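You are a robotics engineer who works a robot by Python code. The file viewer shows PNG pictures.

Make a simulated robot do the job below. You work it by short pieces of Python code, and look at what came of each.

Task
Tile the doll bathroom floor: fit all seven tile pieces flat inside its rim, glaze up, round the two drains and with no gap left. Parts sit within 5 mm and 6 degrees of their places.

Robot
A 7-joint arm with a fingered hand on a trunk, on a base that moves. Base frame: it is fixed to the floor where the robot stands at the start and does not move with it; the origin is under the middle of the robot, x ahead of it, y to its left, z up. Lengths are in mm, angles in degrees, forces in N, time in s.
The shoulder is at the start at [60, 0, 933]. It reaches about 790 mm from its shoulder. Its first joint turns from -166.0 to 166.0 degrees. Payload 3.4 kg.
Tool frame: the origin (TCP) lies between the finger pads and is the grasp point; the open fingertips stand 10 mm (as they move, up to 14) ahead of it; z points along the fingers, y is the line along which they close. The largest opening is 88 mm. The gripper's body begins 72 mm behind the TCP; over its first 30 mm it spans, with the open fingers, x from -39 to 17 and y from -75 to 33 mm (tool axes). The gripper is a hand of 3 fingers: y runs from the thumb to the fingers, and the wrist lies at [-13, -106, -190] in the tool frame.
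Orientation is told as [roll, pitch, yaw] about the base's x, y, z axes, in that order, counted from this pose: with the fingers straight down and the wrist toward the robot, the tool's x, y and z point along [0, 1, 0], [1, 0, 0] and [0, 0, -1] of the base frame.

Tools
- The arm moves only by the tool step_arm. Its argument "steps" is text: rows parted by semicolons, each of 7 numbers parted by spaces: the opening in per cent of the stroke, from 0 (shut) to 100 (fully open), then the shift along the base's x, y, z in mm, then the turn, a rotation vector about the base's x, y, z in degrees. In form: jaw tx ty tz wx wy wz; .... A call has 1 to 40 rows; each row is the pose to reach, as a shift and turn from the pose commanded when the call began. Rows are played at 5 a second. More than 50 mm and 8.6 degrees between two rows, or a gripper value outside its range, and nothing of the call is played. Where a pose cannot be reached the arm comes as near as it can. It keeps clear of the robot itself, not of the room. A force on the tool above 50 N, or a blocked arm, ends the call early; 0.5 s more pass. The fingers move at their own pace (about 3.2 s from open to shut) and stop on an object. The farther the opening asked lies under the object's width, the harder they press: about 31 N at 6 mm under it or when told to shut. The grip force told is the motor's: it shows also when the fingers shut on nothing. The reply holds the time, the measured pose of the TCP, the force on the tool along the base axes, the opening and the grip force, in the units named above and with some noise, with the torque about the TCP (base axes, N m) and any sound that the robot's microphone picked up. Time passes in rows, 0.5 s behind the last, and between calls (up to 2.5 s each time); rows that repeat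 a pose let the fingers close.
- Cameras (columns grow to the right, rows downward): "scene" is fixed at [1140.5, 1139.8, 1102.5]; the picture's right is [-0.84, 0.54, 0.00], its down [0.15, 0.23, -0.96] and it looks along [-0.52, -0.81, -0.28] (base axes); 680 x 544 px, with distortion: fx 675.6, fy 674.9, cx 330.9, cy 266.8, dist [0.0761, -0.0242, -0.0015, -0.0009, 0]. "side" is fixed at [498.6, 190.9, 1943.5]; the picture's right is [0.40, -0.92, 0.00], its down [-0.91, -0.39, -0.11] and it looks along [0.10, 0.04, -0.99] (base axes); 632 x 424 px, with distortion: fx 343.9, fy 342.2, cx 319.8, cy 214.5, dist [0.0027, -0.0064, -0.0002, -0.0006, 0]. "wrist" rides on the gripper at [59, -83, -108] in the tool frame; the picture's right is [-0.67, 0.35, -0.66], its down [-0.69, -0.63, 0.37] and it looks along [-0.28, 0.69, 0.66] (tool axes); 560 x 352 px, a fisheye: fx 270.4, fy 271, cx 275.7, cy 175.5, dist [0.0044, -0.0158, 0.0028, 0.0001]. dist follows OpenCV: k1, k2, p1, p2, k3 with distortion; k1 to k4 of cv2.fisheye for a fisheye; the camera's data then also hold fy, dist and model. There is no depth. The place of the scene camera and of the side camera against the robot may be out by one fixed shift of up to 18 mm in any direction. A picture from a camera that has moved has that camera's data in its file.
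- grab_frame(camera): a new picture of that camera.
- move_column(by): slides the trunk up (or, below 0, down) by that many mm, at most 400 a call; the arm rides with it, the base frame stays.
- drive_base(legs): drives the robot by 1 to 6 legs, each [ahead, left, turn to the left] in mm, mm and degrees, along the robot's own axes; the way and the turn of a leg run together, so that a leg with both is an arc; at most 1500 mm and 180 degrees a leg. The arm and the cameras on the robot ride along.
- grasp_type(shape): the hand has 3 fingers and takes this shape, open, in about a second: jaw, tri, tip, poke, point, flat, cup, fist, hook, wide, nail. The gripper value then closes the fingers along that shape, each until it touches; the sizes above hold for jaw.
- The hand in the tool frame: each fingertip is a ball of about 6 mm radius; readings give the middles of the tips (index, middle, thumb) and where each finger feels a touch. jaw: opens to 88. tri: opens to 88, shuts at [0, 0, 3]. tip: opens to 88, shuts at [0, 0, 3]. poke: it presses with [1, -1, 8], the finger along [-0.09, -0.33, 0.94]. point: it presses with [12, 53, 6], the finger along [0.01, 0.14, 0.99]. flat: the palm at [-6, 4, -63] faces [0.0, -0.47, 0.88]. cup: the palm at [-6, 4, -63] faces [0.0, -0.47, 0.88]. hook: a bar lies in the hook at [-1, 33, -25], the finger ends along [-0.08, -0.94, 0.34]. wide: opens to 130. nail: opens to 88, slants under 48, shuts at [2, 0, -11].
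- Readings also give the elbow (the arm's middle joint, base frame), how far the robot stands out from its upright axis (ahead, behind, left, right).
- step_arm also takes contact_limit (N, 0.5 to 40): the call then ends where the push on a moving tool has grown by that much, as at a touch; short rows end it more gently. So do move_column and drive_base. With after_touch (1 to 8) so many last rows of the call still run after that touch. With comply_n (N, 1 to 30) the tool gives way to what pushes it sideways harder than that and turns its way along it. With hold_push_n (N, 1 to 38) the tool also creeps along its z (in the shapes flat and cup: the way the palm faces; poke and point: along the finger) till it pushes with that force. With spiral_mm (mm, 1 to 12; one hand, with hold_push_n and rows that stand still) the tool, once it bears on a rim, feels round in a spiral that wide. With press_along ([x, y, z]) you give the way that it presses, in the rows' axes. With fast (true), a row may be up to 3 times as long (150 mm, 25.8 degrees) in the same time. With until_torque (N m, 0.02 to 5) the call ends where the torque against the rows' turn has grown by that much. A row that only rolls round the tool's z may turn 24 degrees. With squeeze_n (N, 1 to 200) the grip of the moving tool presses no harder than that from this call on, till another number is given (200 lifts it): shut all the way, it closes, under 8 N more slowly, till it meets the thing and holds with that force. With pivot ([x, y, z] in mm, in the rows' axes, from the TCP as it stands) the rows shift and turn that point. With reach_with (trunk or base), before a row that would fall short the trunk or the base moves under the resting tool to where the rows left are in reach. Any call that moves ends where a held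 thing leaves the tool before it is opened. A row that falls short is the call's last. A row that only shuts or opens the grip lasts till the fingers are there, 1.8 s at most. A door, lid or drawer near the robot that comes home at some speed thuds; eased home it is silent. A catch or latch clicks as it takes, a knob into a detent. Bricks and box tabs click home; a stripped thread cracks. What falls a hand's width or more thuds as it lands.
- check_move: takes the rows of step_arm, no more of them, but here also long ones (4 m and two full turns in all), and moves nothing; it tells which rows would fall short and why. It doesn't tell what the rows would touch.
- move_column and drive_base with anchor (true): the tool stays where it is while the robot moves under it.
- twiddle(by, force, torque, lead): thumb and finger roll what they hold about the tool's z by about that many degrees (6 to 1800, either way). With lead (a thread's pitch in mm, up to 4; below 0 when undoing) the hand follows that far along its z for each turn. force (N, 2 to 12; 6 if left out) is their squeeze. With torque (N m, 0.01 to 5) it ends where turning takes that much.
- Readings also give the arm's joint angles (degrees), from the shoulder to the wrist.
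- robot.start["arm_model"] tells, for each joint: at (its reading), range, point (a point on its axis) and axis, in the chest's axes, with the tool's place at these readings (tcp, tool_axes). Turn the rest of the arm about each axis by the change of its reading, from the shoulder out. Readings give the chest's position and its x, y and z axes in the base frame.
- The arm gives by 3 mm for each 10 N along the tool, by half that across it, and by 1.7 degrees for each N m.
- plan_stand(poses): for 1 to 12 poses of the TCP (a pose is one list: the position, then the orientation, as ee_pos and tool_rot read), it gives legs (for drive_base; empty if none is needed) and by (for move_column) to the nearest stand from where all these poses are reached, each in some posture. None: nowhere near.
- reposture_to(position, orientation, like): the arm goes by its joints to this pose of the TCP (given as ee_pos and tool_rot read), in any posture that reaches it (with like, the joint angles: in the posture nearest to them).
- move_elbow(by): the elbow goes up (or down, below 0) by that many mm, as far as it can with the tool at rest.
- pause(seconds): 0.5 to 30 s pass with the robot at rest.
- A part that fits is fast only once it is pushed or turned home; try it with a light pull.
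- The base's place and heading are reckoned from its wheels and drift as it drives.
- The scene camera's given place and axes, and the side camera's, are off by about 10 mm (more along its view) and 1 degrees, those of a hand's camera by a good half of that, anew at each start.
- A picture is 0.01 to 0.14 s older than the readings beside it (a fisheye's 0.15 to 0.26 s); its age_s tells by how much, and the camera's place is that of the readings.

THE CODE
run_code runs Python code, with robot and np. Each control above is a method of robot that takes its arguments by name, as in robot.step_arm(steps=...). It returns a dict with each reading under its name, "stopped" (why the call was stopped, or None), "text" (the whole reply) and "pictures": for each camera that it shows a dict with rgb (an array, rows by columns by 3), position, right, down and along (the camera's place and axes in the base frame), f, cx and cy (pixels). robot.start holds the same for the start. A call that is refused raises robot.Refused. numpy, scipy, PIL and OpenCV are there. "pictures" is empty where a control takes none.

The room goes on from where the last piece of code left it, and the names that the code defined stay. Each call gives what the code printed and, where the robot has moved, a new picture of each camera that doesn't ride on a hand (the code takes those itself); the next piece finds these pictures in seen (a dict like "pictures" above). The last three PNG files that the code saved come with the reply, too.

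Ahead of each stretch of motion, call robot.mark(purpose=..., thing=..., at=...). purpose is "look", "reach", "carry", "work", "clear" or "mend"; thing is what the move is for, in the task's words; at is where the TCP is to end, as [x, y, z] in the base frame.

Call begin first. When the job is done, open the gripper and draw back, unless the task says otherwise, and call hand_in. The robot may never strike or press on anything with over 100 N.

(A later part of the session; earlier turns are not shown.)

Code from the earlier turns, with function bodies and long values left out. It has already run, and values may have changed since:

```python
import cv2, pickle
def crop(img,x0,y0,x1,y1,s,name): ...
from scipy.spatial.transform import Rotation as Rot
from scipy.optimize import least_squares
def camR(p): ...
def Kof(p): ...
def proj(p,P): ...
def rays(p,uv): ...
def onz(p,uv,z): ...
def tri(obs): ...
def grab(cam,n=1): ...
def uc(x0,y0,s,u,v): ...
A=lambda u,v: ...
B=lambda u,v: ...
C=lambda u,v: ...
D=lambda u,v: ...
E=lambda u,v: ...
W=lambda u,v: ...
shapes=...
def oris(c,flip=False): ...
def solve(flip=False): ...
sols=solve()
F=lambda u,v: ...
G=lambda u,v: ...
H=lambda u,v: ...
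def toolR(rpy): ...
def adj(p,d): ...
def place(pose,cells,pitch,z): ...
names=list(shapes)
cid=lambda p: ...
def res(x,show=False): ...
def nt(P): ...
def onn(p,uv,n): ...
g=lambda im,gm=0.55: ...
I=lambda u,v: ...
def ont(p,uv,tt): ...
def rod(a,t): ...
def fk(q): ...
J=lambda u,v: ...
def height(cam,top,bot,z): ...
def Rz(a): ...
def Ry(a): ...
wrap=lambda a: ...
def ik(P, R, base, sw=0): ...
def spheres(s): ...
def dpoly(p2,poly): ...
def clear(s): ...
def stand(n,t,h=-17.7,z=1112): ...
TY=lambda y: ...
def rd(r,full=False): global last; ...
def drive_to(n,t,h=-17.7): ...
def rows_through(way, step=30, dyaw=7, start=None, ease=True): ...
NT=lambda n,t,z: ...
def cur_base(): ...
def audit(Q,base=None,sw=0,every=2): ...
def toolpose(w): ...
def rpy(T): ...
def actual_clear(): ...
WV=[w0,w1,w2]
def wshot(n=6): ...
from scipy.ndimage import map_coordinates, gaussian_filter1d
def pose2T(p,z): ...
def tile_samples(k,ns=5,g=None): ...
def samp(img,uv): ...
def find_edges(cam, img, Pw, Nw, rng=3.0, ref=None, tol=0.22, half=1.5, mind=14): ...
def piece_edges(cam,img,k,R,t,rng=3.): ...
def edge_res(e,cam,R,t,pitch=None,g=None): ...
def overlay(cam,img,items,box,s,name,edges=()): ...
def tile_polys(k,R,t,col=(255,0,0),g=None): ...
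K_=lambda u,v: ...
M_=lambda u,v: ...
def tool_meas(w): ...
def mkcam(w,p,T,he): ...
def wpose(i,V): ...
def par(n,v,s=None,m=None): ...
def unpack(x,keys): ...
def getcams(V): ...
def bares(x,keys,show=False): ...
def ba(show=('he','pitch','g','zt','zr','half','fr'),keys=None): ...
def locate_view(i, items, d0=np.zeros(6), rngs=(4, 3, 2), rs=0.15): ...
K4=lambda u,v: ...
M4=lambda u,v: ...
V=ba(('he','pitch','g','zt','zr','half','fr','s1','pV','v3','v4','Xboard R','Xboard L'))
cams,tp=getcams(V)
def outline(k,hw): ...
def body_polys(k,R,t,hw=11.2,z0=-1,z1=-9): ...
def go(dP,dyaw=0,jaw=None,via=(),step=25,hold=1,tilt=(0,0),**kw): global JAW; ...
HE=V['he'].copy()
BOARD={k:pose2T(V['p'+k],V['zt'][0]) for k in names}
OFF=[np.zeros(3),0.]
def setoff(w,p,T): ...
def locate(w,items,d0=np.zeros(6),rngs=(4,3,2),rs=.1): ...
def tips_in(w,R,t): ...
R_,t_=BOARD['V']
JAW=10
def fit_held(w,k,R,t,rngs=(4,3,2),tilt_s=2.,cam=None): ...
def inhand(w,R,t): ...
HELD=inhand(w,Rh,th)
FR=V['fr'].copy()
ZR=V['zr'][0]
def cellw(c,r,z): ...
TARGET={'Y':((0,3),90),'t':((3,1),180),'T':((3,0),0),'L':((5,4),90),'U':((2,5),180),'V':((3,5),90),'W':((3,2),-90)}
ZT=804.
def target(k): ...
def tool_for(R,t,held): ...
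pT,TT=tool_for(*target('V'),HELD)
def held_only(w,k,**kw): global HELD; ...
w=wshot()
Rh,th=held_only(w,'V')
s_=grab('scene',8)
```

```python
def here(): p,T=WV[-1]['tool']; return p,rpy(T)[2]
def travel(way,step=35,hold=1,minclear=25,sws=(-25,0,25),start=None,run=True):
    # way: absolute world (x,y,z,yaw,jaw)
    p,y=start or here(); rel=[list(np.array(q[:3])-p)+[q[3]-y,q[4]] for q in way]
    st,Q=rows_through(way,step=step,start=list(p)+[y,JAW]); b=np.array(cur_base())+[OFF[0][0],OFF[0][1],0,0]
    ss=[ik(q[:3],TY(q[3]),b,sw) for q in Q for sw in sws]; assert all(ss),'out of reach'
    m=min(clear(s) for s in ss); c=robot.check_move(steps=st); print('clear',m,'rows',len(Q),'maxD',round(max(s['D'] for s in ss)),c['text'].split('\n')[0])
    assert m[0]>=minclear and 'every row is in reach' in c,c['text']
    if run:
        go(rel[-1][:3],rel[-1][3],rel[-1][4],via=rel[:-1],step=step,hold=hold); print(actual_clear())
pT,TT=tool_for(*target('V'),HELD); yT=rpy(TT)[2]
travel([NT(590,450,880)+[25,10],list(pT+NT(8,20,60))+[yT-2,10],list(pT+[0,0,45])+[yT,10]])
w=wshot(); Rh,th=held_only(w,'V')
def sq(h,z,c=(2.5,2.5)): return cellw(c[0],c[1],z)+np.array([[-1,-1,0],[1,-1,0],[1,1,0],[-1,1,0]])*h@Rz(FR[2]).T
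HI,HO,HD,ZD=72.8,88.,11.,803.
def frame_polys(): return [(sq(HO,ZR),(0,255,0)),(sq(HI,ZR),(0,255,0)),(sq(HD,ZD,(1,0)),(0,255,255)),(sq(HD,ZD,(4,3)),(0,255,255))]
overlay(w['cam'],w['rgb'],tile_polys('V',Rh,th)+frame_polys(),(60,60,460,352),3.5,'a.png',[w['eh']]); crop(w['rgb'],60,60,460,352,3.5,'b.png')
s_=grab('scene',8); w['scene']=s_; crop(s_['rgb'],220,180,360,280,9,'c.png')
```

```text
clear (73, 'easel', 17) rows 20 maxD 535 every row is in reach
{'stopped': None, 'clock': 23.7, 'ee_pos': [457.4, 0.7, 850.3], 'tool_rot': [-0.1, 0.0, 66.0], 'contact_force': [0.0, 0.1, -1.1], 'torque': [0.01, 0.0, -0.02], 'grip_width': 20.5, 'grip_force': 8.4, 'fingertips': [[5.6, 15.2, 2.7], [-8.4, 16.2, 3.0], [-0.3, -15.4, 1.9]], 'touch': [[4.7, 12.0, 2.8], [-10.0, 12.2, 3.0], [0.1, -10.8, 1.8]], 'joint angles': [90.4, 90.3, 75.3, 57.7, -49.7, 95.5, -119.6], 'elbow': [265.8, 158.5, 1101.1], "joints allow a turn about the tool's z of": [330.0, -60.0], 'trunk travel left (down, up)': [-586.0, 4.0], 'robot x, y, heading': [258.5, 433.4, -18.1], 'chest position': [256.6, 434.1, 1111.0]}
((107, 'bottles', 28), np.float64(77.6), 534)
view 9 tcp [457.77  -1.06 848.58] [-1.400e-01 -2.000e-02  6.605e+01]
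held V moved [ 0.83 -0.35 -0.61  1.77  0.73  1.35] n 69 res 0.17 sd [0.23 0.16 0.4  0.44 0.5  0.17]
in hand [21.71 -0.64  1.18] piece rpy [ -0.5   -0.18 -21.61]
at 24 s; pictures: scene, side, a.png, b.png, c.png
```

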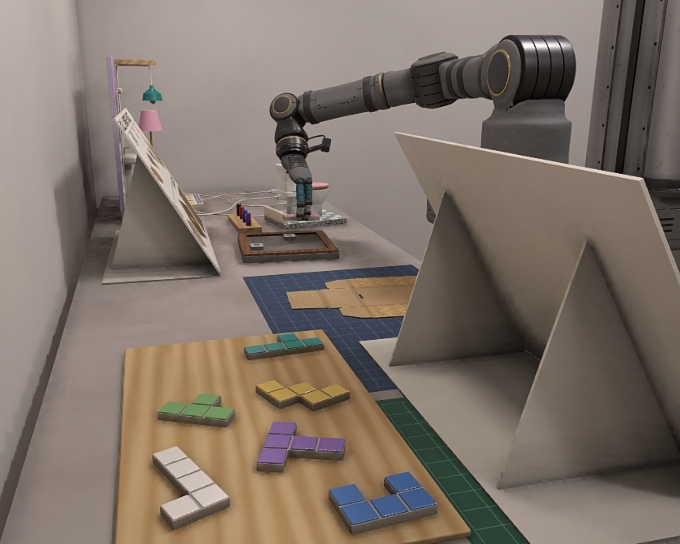

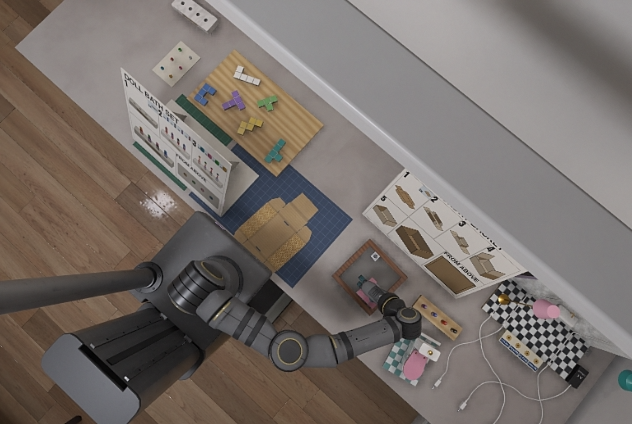

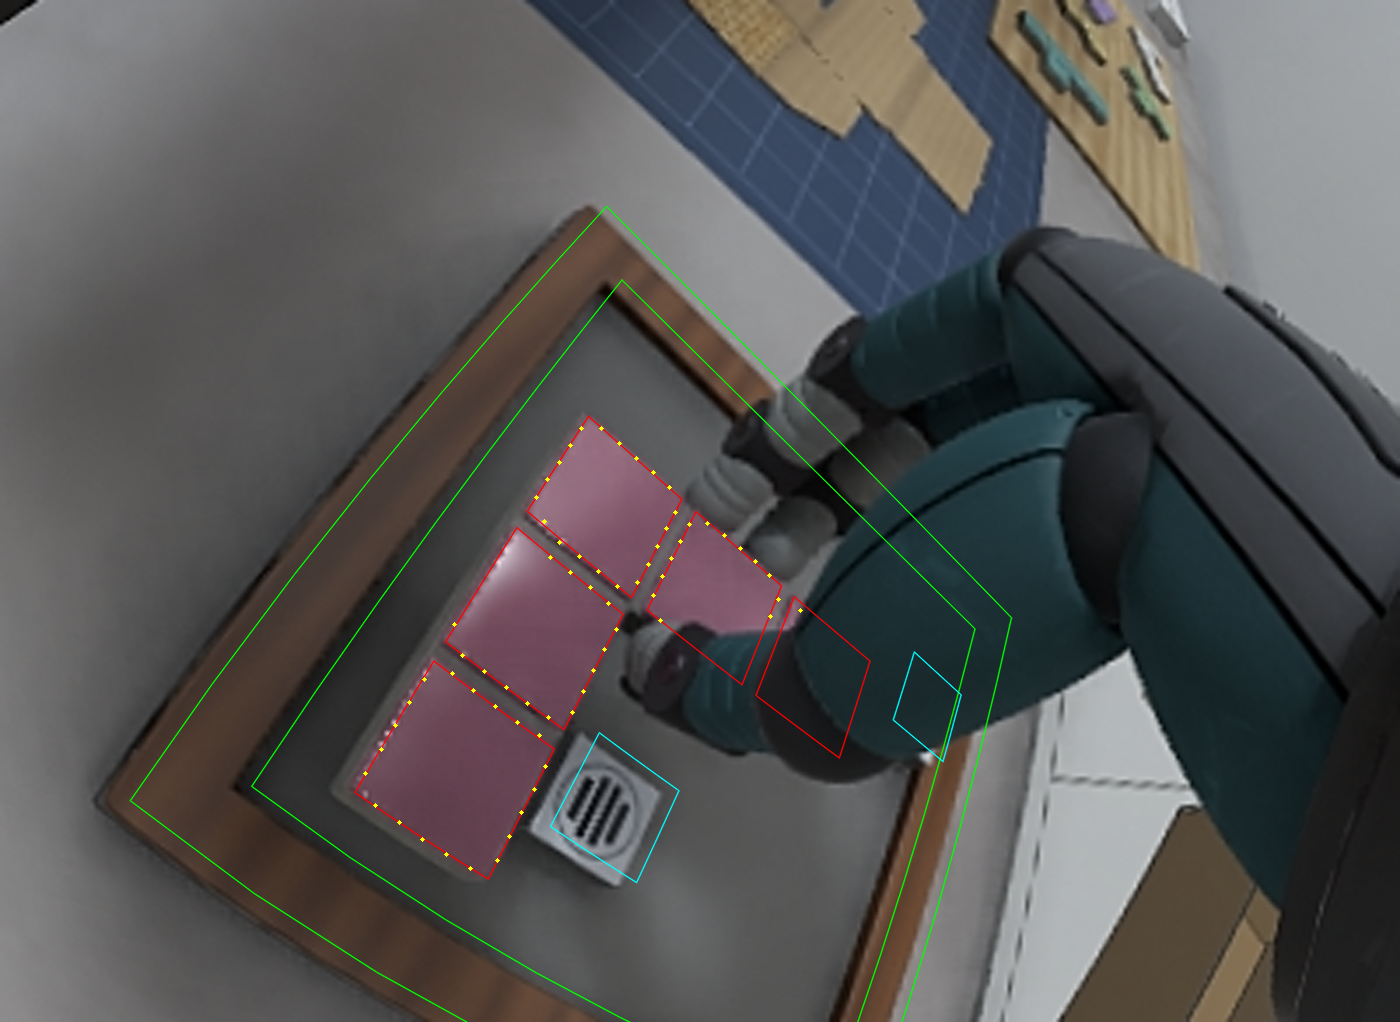

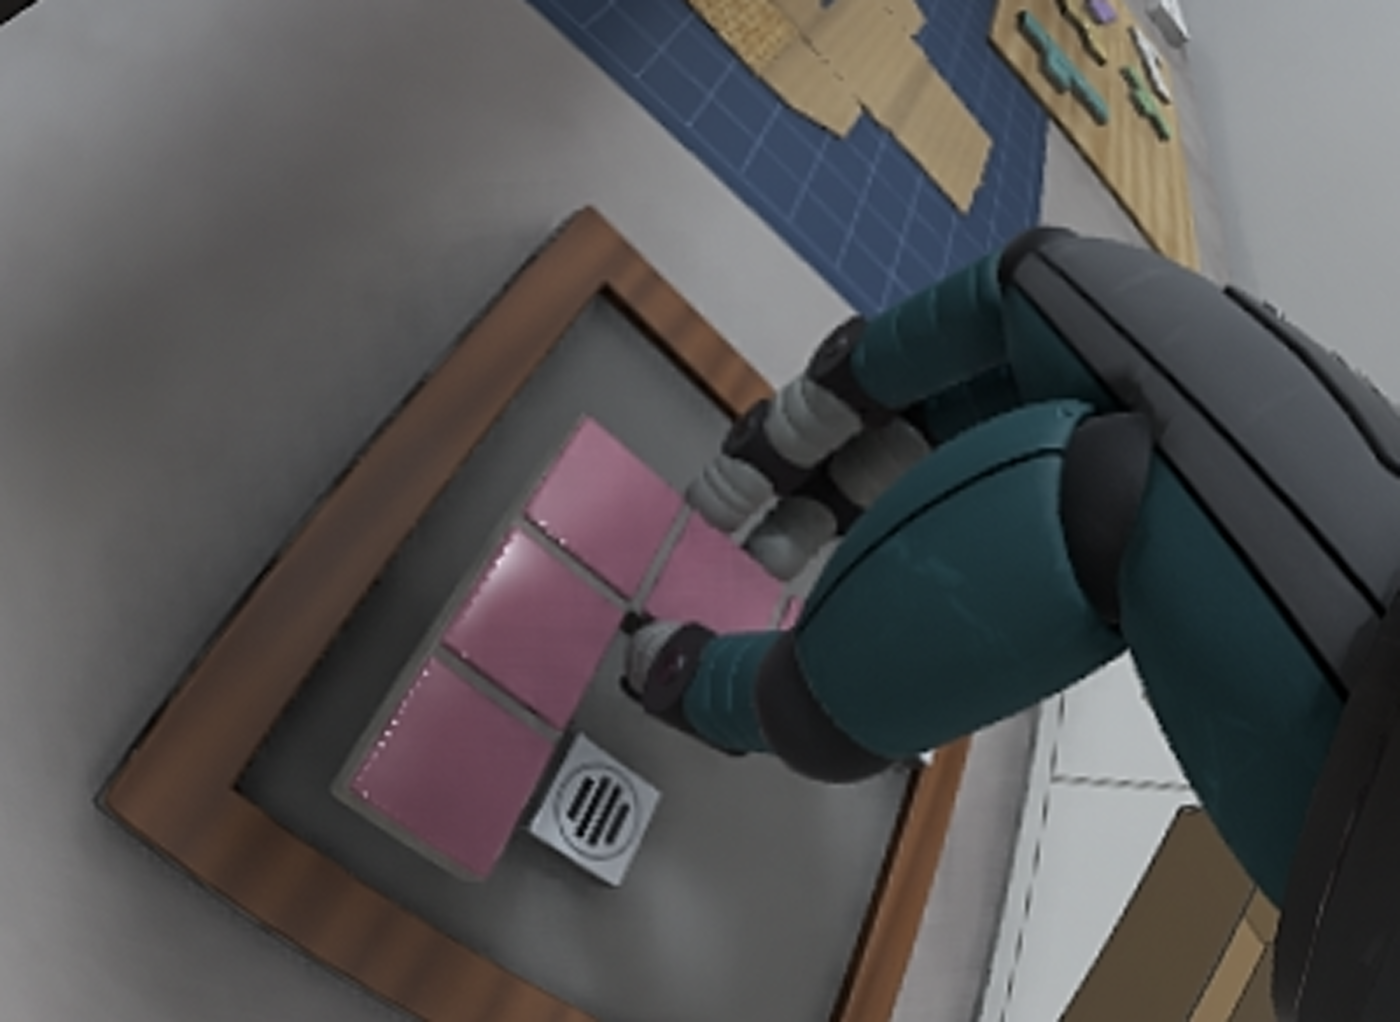

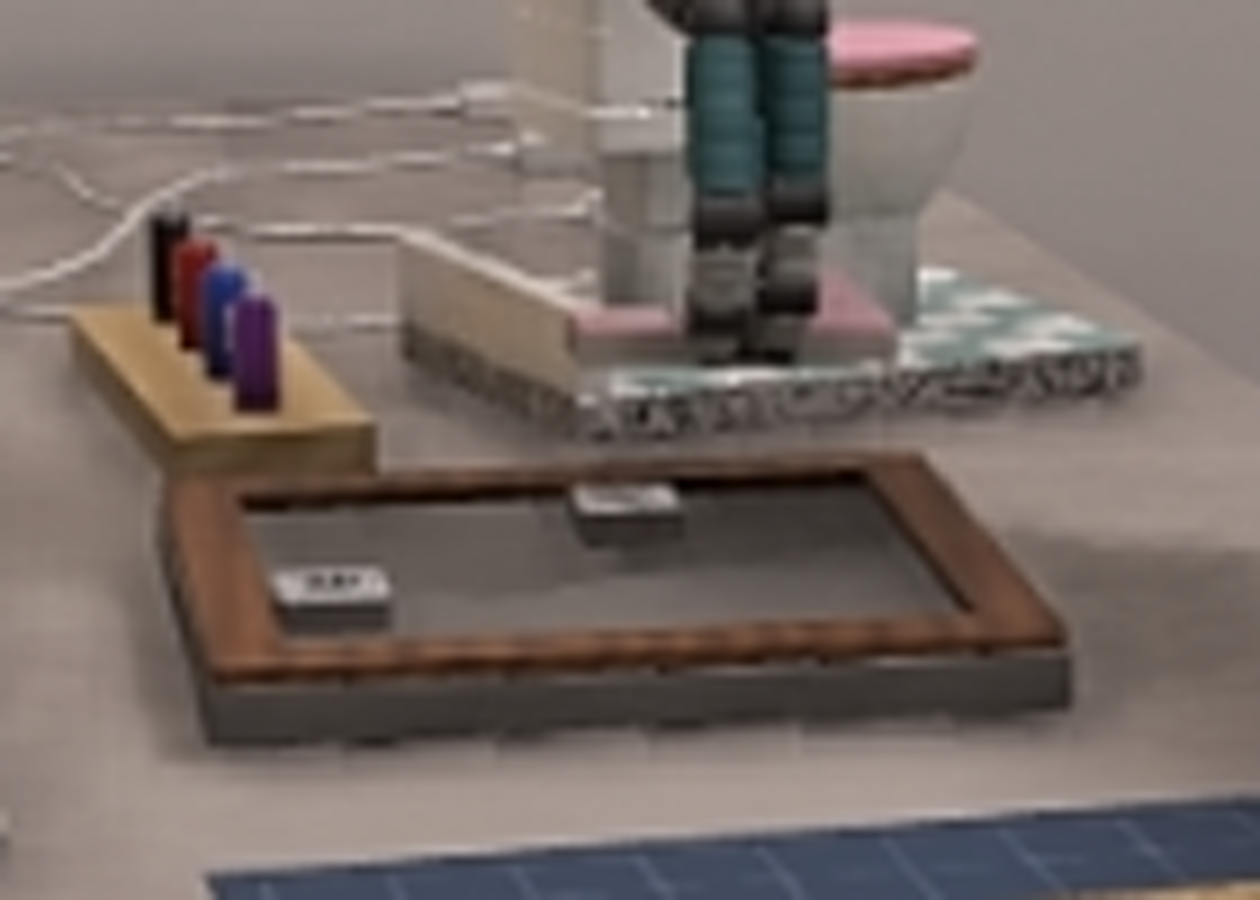

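```python
def frame_samples():
    out=[]  # x,y,z(type), nx,ny, offset, type ; in frame axes
    for nrm in ([1,0],[-1,0],[0,1],[0,-1]):
        nrm=np.array(nrm,float); tg=np.array([-nrm[1],nrm[0]])
        for s in np.linspace(-66,66,23): out.append(np.r_[-nrm*HI+tg*s,ZR,nrm,0,0,0])
        for s in np.linspace(-80,80,17): out.append(np.r_[nrm*HO+tg*s,ZR,nrm,0,0,1])
        for c in ((-36,60),(36,-12)):
            for s in np.linspace(-8,8,6): out.append(np.r_[c+nrm*HD+tg*s,ZD,nrm,0,nrm@c,2])
    return np.array(out)
HAND=np.zeros((352,560),np.uint8)
cv2.fillPoly(HAND,[(np.array([(905,303),(860,315),(760,350),(690,410),(645,470),(640,520),(690,560),(690,590),(590,590),(555,660),(560,710),(660,748),(750,745),(950,640),(1050,810),(1055,880),(1400,880),(1400,365),(1330,370),(1200,460),(1040,340)])/2.5).astype(np.int32)],1)
def held_mask(cam,k,R,t,grow=3):
    m=np.zeros((352,560),np.uint8)
    for z in np.linspace(0,-9,5):
        o=(outline(k,11.2)+[0,0,z])@R.T+t; Pp=np.concatenate([np.linspace(a,b,8) for a,b in zip(o,np.roll(o,-1,0))]); cv2.fillPoly(m,[proj(cam,Pp).round().astype(np.int32)],1)
    return cv2.dilate(m,np.ones((2*grow+1,)*2,np.uint8)) if grow else m
def frame_edges(cam,img,mask,rng=3.):
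    sm=frame_samples(); Rf=Rz(FR[2]); Pw=sm[:,:3]@Rf.T+[FR[0],FR[1],0]; Nw=sm[:,3:6]@Rf.T
    Tw=np.cross(Nw,[0,0,1.]); u0=proj(cam,Pw); ut=proj(cam,Pw+Tw)-u0; un=proj(cam,Pw+Nw)-u0
    nn=np.c_[-ut[:,1],ut[:,0]]; nn/=np.linalg.norm(nn,axis=1)[:,None]; sc=(nn*un).sum(1); nn*=np.sign(sc)[:,None]; sc=np.abs(sc)
    ss=np.arange(-rng-1,rng+1.01,.1); prof=sum(samp(img,u0[:,None]+ss[None,:,None]*nn[:,None]+ut[:,None]*a) for a in np.linspace(-2,2,7))/7
    idx=[];uv=[]
    for i in range(len(sm)):
        x,y=u0[i]
        if not(4<x<555 and 4<y<347) or mask[int(y),int(x)] or np.hypot(x-276,y-176)>290: continue
        f=prof[i].mean(1) if sm[i,7]==2 else prof[i,:,0]-prof[i,:,2]
        gq=-gaussian_filter1d(f,5,order=1,mode='nearest')*10; j=10+np.argmax(gq[10:-10])
        if gq[j]<(15 if sm[i,7]==2 else 5) or j in(10,len(ss)-11): continue
        a=np.clip(gq[j-10:j+11]-gq[j]*.5,0,None); idx.append(i); uv.append(u0[i]+(a@ss[j-10:j+11]/a.sum())*nn[i])
    uv=np.array(uv).reshape(-1,2); face=((cam['position']-Pw)*Nw).sum(1)/np.linalg.norm(cam['position']-Pw,axis=1)
    return dict(k='F',sm=sm[idx],uv=uv,sc=sc[idx],rc=rays(cam,uv)@camR(cam).T,face=face[idx])
def frame_res(e,cam,prm=None,fr=None):
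    hi,ho,hd,zr,zd=(HI,HO,HD,ZR,ZD) if prm is None else prm; fr=FR if fr is None else fr; Rf=Rz(fr[2]); ty=e['sm'][:,7].astype(int)
    r=e['rc']@np.array([cam['right'],cam['down'],cam['along']])@Rf; o=(cam['position']-[fr[0],fr[1],0])@Rf
    X=o+r*((np.array([zr,zr,zd])[ty]-o[2])/r[:,2])[:,None]
    return ((X*e['sm'][:,3:6]).sum(1)-e['sm'][:,6]-np.array([-hi,ho,hd])[ty])*e['sc']
N_=lambda u,v:uc(60,60,3.5,u,v)
w=WV[9]; p9,T9=w['tool']
Pk=np.array([cellw(-.533,5.533,ZR),cellw(5.533,5.533,ZR),cellw(4,3,ZD)]); Uk=np.array([N_(606,283),N_(232,786),N_(595,810)])
camd=lambda d:mkcam(w,p9+d[:3],Rot.from_rotvec(np.radians(d[3:6])).as_matrix()@T9,HE)
r=least_squares(lambda d:np.r_[(proj(camd(d),Pk)-Uk).ravel(),d[3:5]/.01,d[2]/1.],np.zeros(6)); print(r.x.round(2),r.fun.round(1)); d=r.x
mask=HAND|held_mask(w['cam'],'V',Rh,th)
for it in range(3):
    e=frame_edges(camd(d),w['f32'],mask,3)
    r=least_squares(lambda x:np.r_[frame_res(e,camd(x),[x[6],x[7],x[8],ZR,x[9]])/.4,x[3:5]/.15,x[2]/1.5,(x[9]-ZR-4)/1.],np.r_[d,HI,HO,HD,ZD],loss='soft_l1'); d=r.x[:6]; HI,HO,HD,ZD=r.x[6:]
    print(r.x.round(2),np.median(np.abs(r.fun))*.4)
print(np.sqrt(np.diag(np.linalg.inv(r.jac.T@r.jac))).round(2))
rr=frame_res(e,camd(d))/e['sc']
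for ty in range(3):
    for nrm in ([1,0],[-1,0],[0,1],[0,-1]):
        m=(e['sm'][:,7]==ty)&(e['sm'][:,3:5]==nrm).all(1)
        if m.any(): print(ty,nrm,m.sum(),np.median(rr[m]).round(2),e['face'][m].mean().round(2))
overlay(camd(d),w['rgb'],frame_polys(),(80,110,350,352),5,'a.png',[e])
```

```text
[ 3.43  1.18  1.19  0.   -0.    0.17] [ 0.5 -0.9 -0.8  0.1  0.9  0.4  0.  -0.   1.2]
[ 4.8200e+00  1.7500e+00 -1.0000e-02  0.0000e+00 -2.2000e-01 -5.0000e-02
  7.1620e+01  8.7990e+01  1.0890e+01  8.0421e+02] 0.08769876843402856
[ 5.0100e+00  1.8600e+00 -1.5000e-01 -6.0000e-02 -2.1000e-01 -5.0000e-02
  7.1490e+01  8.7860e+01  1.0840e+01  8.0442e+02] 0.10498468580649545
[ 5.0100e+00  1.8600e+00 -1.5000e-01 -6.0000e-02 -2.1000e-01 -5.0000e-02
  7.1500e+01  8.7860e+01  1.0840e+01  8.0443e+02] 0.09519093918762904
[1.06 0.42 1.4  0.12 0.18 0.06 0.61 0.75 0.28 0.55]
0 [1, 0] 7 -0.21 0.69
0 [-1, 0] 12 -0.02 -0.11
0 [0, 1] 23 0.0 -0.12
0 [0, -1] 10 -0.21 0.67
1 [1, 0] 6 0.0 0.02
1 [-1, 0] 6 -0.13 -0.73
1 [0, 1] 7 -0.14 -0.69
1 [0, -1] 17 0.02 0.03
2 [1, 0] 6 -0.0 0.24
2 [0, 1] 5 -0.01 -0.48
at 24 s; pictures: a.png
```

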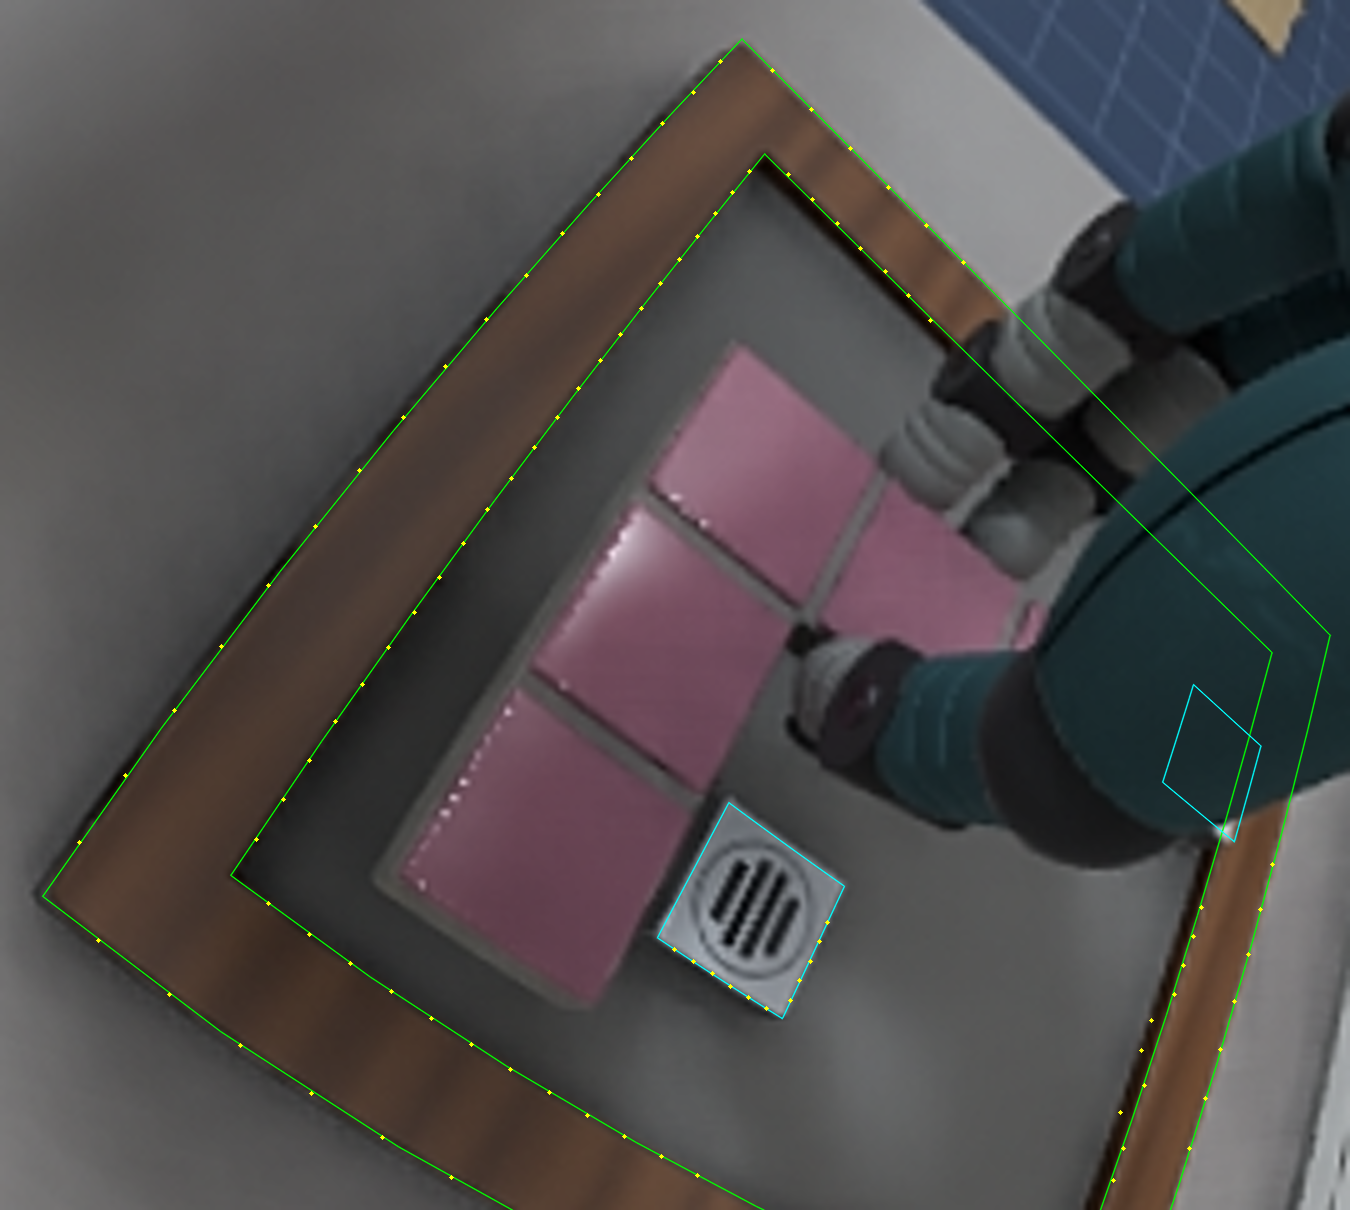

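```python
np.set_printoptions(suppress=True)
HI,HO,HD,ZR,ZD=71.8,88.2,10.9,799.5,803.9; ZT=803.9
PLACED={}
def locate_floor(w,k=None,d0=np.zeros(6),rngs=(4,3,2),rs=.15,use=True):
    # tool pose from rim, drains and laid pieces; k: held piece
    global HELD
    p,T=tool_meas(w); p=p+OFF[0]*[1,1,0]; T=Rz(OFF[1])@T; d=np.array(d0,float)
    tool=lambda d:(p+d[:3],Rot.from_rotvec(np.radians(d[3:])).as_matrix()@T); cam=lambda d:mkcam(w,*tool(d),HE)
    mask=HAND.copy()
    if k:
        w['tool']=tool(d); w['cam']=cam(d); p_,T_=tool(d); Rh,th=fit_held(w,k,T_@HELD[0],p_+T_@HELD[1]); HELD=inhand(w,Rh,th); mask|=held_mask(w['cam'],k,Rh,th)
    for rng in rngs:
        ef=frame_edges(cam(d),w['f32'],mask,rng); Ed=[]
        for kk,(R,t) in (PLACED.items() if use else ()):
            e=piece_edges(cam(d),w['f32'],kk,R,t,min(rng,4))
            if e: 
                e=submask(e,mask)
                if len(e['uv']): Ed.append((e,R,t))
        r=least_squares(lambda d:np.concatenate([frame_res(ef,cam(d))/.4]+[edge_res(e,cam(d),R,t)/1. for e,R,t in Ed]+[d[3:5]/rs]),d,loss='soft_l1'); d=r.x
    print('floor',d.round(2),len(ef['uv']),[(e['k'],len(e['uv'])) for e,_,_ in Ed],'res',np.median(np.abs(frame_res(ef,cam(d)))).round(2),'sd',np.sqrt(np.diag(np.linalg.inv(r.jac.T@r.jac))).round(2))
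    w['tool']=tool(d); w['cam']=cam(d); w['ef']=ef; w['E']=[e[0] for e in Ed]; w['mask']=mask; setoff(w,*tool(d))
    if k:
        p_,T_=tool(d); w['held']=(T_@HELD[0],p_+T_@HELD[1]); print(k,'error',perr(k,*w['held']))
    return tool(d)
def submask(e,mask):
    m=mask[e['uv'][:,1].round().astype(int).clip(0,351),e['uv'][:,0].round().astype(int).clip(0,559)]==0
    return {a:(b[m] if a in('sm','uv','sc','rc') else b) for a,b in e.items()}
def cen(k): return np.mean([[x*24,-y*24,0] for x,y in shapes[k]],0)
def perr(k,R,t):
    # centre error along (col, -row, up), then tilt about those axes and yaw
    Rt,tt=target(k); Rf=Rz(FR[2]); return np.r_[Rf.T@(t+R@cen(k)-tt-Rt@cen(k)),Rf.T@Rot.from_matrix(R@Rt.T).as_rotvec(degrees=True)].round(2)
def aim(k,off,dyaw=0,level=0.):
    # relative move that puts the held piece at its place + off (col, -row, up)
    w=WV[-1]; p,T=w['tool']; R,t=w['held']; Rt,tt=target(k); rv=Rot.from_matrix(Rz(dyaw)@Rt@R.T).as_rotvec(degrees=True); rv[:2]*=level
    dR=Rot.from_rotvec(np.radians(rv)).as_matrix(); c=t+R@cen(k); pn=tt+Rt@cen(k)+Rz(FR[2])@off-dR@(c-p)
    return pn-p,rv[2],rv[:2]
def show_floor(w,k=None,name='a.png',box=(60,60,400,352),s=4):
    it=frame_polys()
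    if k: it+=[((outline(k,11.2)+[0,0,z])@w['held'][0].T+w['held'][1],(255,0,0)) for z in(-.9,-8.9)]
    for kk,(R,t) in PLACED.items(): it+=tile_polys(kk,R,t,(255,160,0))
    overlay(w['cam'],w['rgb'],it,box,s,name,[w['ef']]+([w['eh']] if k else []))
locate_floor(w,'V',d0=d)
dP,dy,tl=aim('V',[-1.2,1.2,11]); print(dP,dy)
go(dP,dy,via=[list(dP*[.9,.9,.5])+[dy,JAW]],step=12,hold=2)
w=wshot(); locate_floor(w,'V'); print(w['tool'][0]-WV[9]['tool'][0]); show_floor(w,'V')
s_=grab('scene',8); w['scene']=s_; crop(s_['rgb'],220,180,360,280,9,'c.png')
```

```text
held V moved [ 0.02  0.03 -0.1   0.19  0.22  0.05] n 70 res 0.16 sd [0.23 0.16 0.39 0.43 0.52 0.17]
floor [ 4.58  1.69 -0.   -0.05 -0.15 -0.04] 98 [] res 0.09 sd [0.1  0.09 0.2  0.09 0.13 0.06]
V error [-2.3   3.96 44.36  0.06 -0.39  1.32]
[ -2.73247774  -0.22127388 -33.36312416] -1.3176868720347534
{'stopped': None, 'clock': 25.2, 'ee_pos': [455.0, 0.8, 816.3], 'tool_rot': [-0.2, -0.3, 65.0], 'contact_force': [0.3, -0.7, 0.1], 'mean force': [0.56, -0.47, -0.2], 'torque': [0.02, -0.02, 0.04], 'grip_width': 20.2, 'grip_force': 8.1, 'fingertips': [[5.4, 15.7, 3.2], [-8.4, 16.2, 3.0], [0.5, -15.8, 2.0]], 'touch': [[5.0, 11.2, 2.7], [-8.7, 11.9, 3.1], [1.0, -11.2, 1.5]], 'joint angles': [89.6, 93.4, 73.0, 55.2, -50.5, 92.9, -121.6], 'elbow': [267.0, 159.7, 1090.0], "joints allow a turn about the tool's z of": [330.0, -60.0], 'trunk travel left (down, up)': [-586.0, 4.0], 'robot x, y, heading': [258.5, 433.4, -18.1], 'chest position': [256.6, 434.1, 1111.0]}
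view 10 tcp [455.57  -0.35 817.14] [-0.15 -0.19 65.1 ]
held V moved [-0.29  0.5  -0.17 -0.22 -0.34 -1.03] n 68 res 0.16 sd [0.22 0.15 0.39 0.44 0.51 0.16]
floor [-0.62 -0.44  0.27 -0.09  0.    0.  ] 83 [] res 0.13 sd [0.06 0.06 0.17 0.08 0.1  0.06]
V error [-1.61  0.58 11.72  0.4  -0.33 -0.68]
[ -2.91701802  -0.03542971 -32.44421019]
at 25 s; pictures: scene, side, a.png, c.png
```

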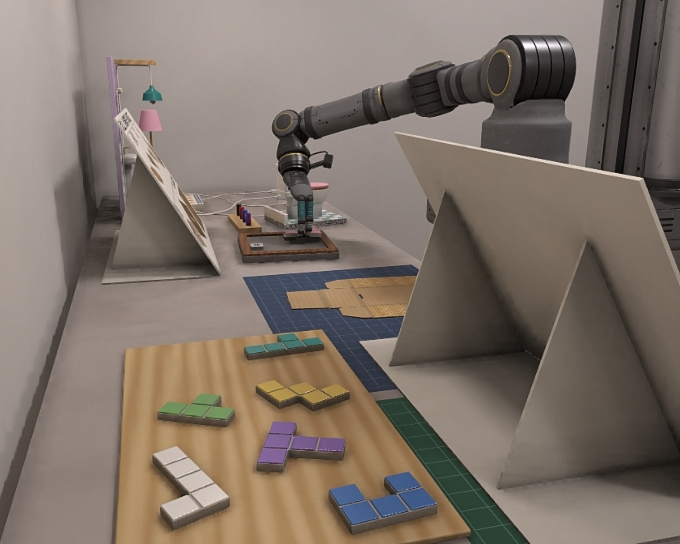

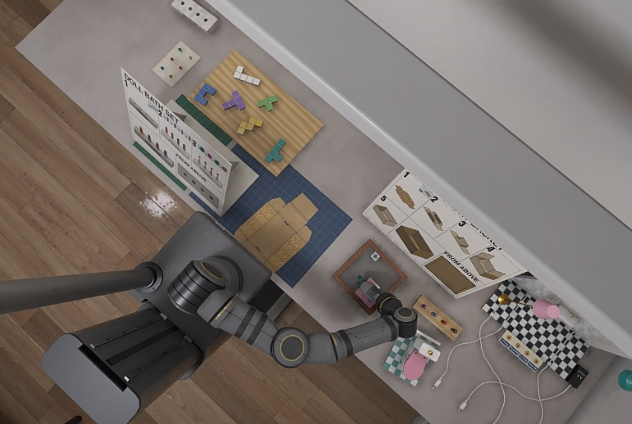

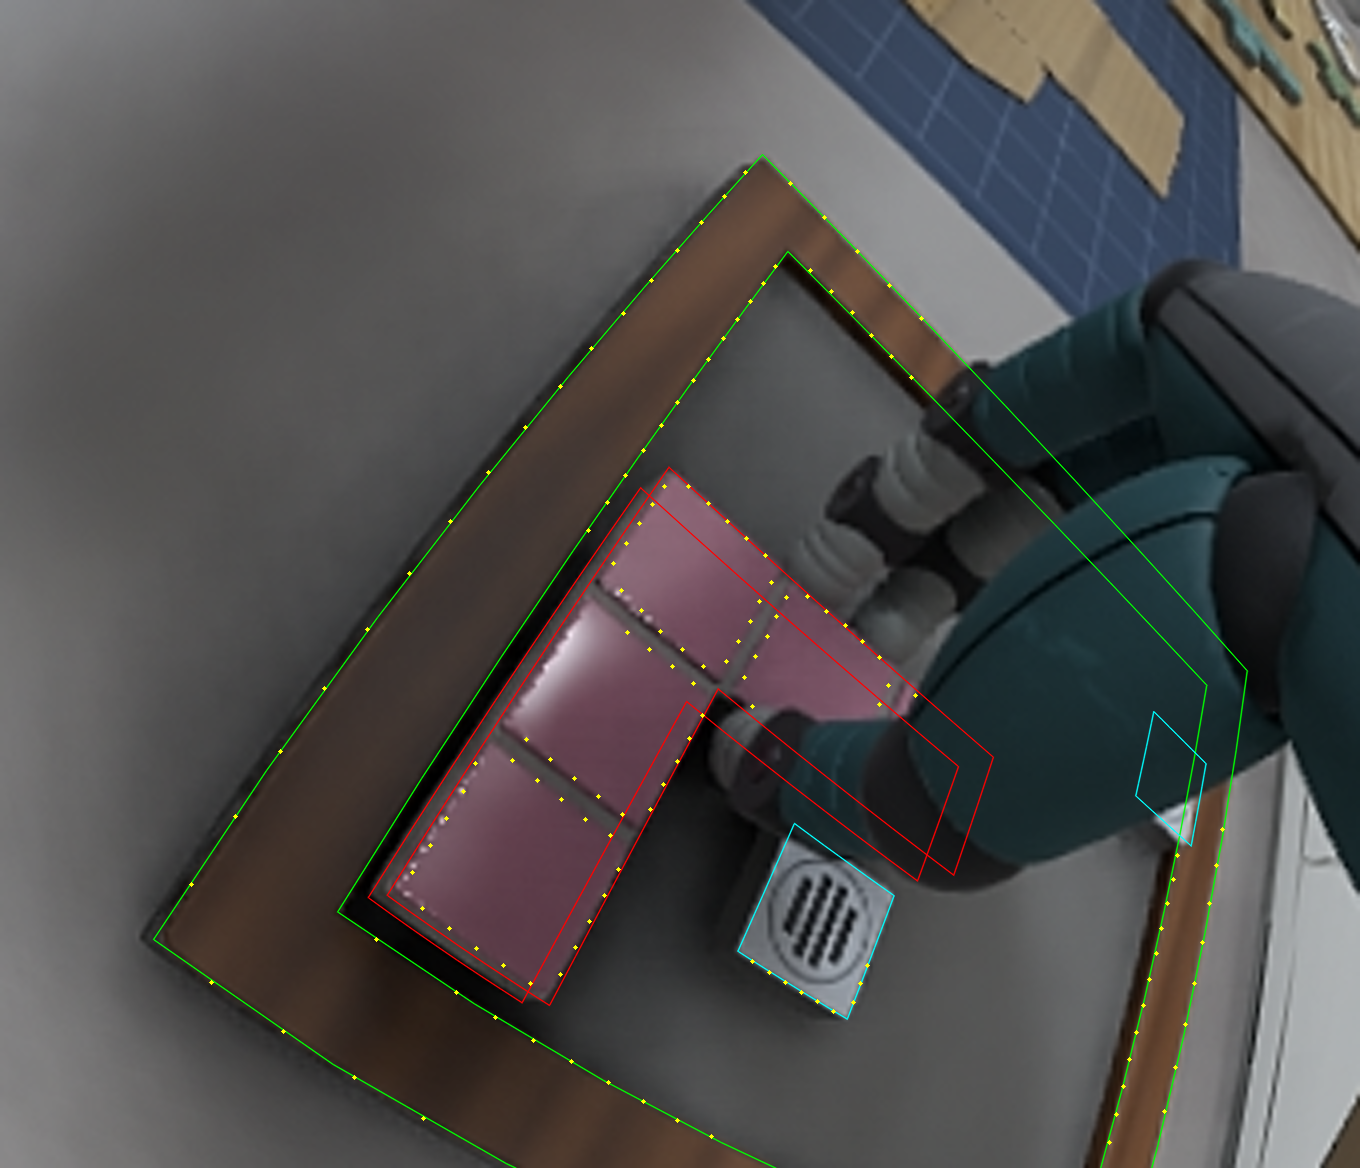

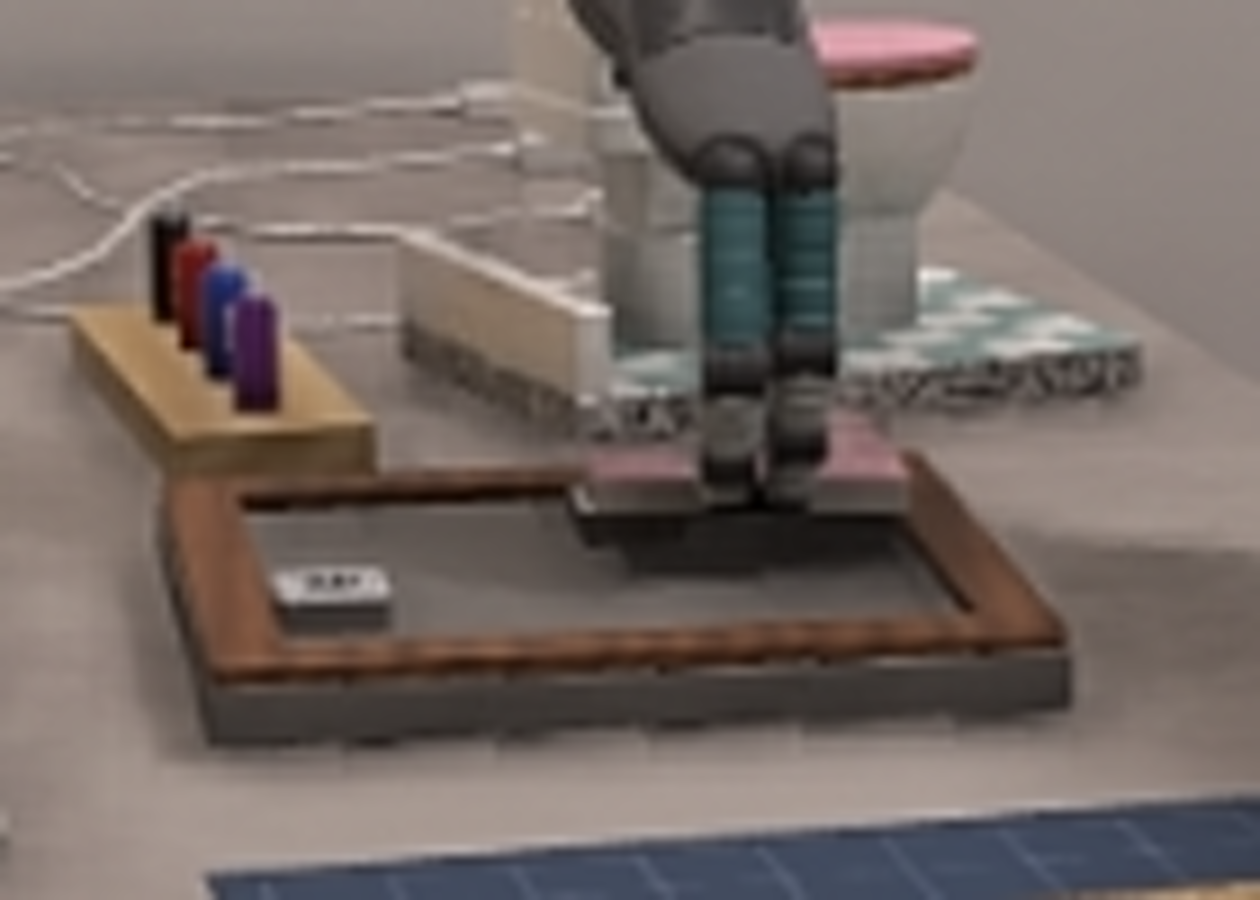

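```python
dP,dy,tl=aim('V',[-1.0,.9,-.3],dyaw=-.4); print(dP,dy)
go(dP,dy,via=[list(dP*[1,1,.3])+[dy,JAW]],step=4,hold=2,contact_limit=3)
w=wshot(); locate_floor(w,'V'); print(w['tool'][0]-WV[-2]['tool'][0]); show_floor(w,'V',box=(70,110,370,352),s=4.5)
crop(g(w['f32'],.6),70,110,370,352,4.5,'b.png')
s_=grab('scene',8); w['scene']=s_; crop(s_['rgb'],220,180,360,280,9,'c.png')
```

```text
[  0.00931683  -0.62146386 -12.01923908] 0.28095217008299955
{'stopped': None, 'clock': 27.0, 'ee_pos': [455.2, -0.4, 803.3], 'tool_rot': [-0.2, -0.3, 65.0], 'contact_force': [0.1, 0.6, 2.0], 'mean force': [0.76, 0.18, 0.98], 'torque': [-0.01, -0.01, -0.02], 'grip_width': 20.2, 'grip_force': 8.2, 'fingertips': [[5.4, 15.7, 3.2], [-8.4, 16.2, 3.0], [0.6, -15.0, 1.5]], 'touch': [[5.0, 11.4, 4.1], [-9.0, 11.4, 3.1], [1.0, -11.1, 1.7]], 'joint angles': [88.8, 94.6, 72.1, 53.5, -50.8, 92.2, -122.9], 'elbow': [270.5, 157.1, 1083.3], "joints allow a turn about the tool's z of": [330.0, -60.0], 'trunk travel left (down, up)': [-586.0, 4.0], 'robot x, y, heading': [258.5, 433.4, -18.1], 'chest position': [256.6, 434.3, 1111.0]}
view 11 tcp [454.36  -0.53 804.03] [-0.23 -0.13 65.09]
held V moved [0.76 0.17 0.04 0.42 0.9  0.57] n 74 res 0.18 sd [0.21 0.15 0.37 0.45 0.46 0.16]
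floor [-0.32  0.1   0.78 -0.1  -0.02  0.  ] 79 [] res 0.18 sd [0.06 0.06 0.17 0.08 0.1  0.06]
V error [-1.19  0.69 -0.79 -0.53 -0.34 -0.11]
[ -0.82353077  -0.59069423 -12.55113974]
at 27 s; pictures: scene, side, a.png, b.png, c.png
```

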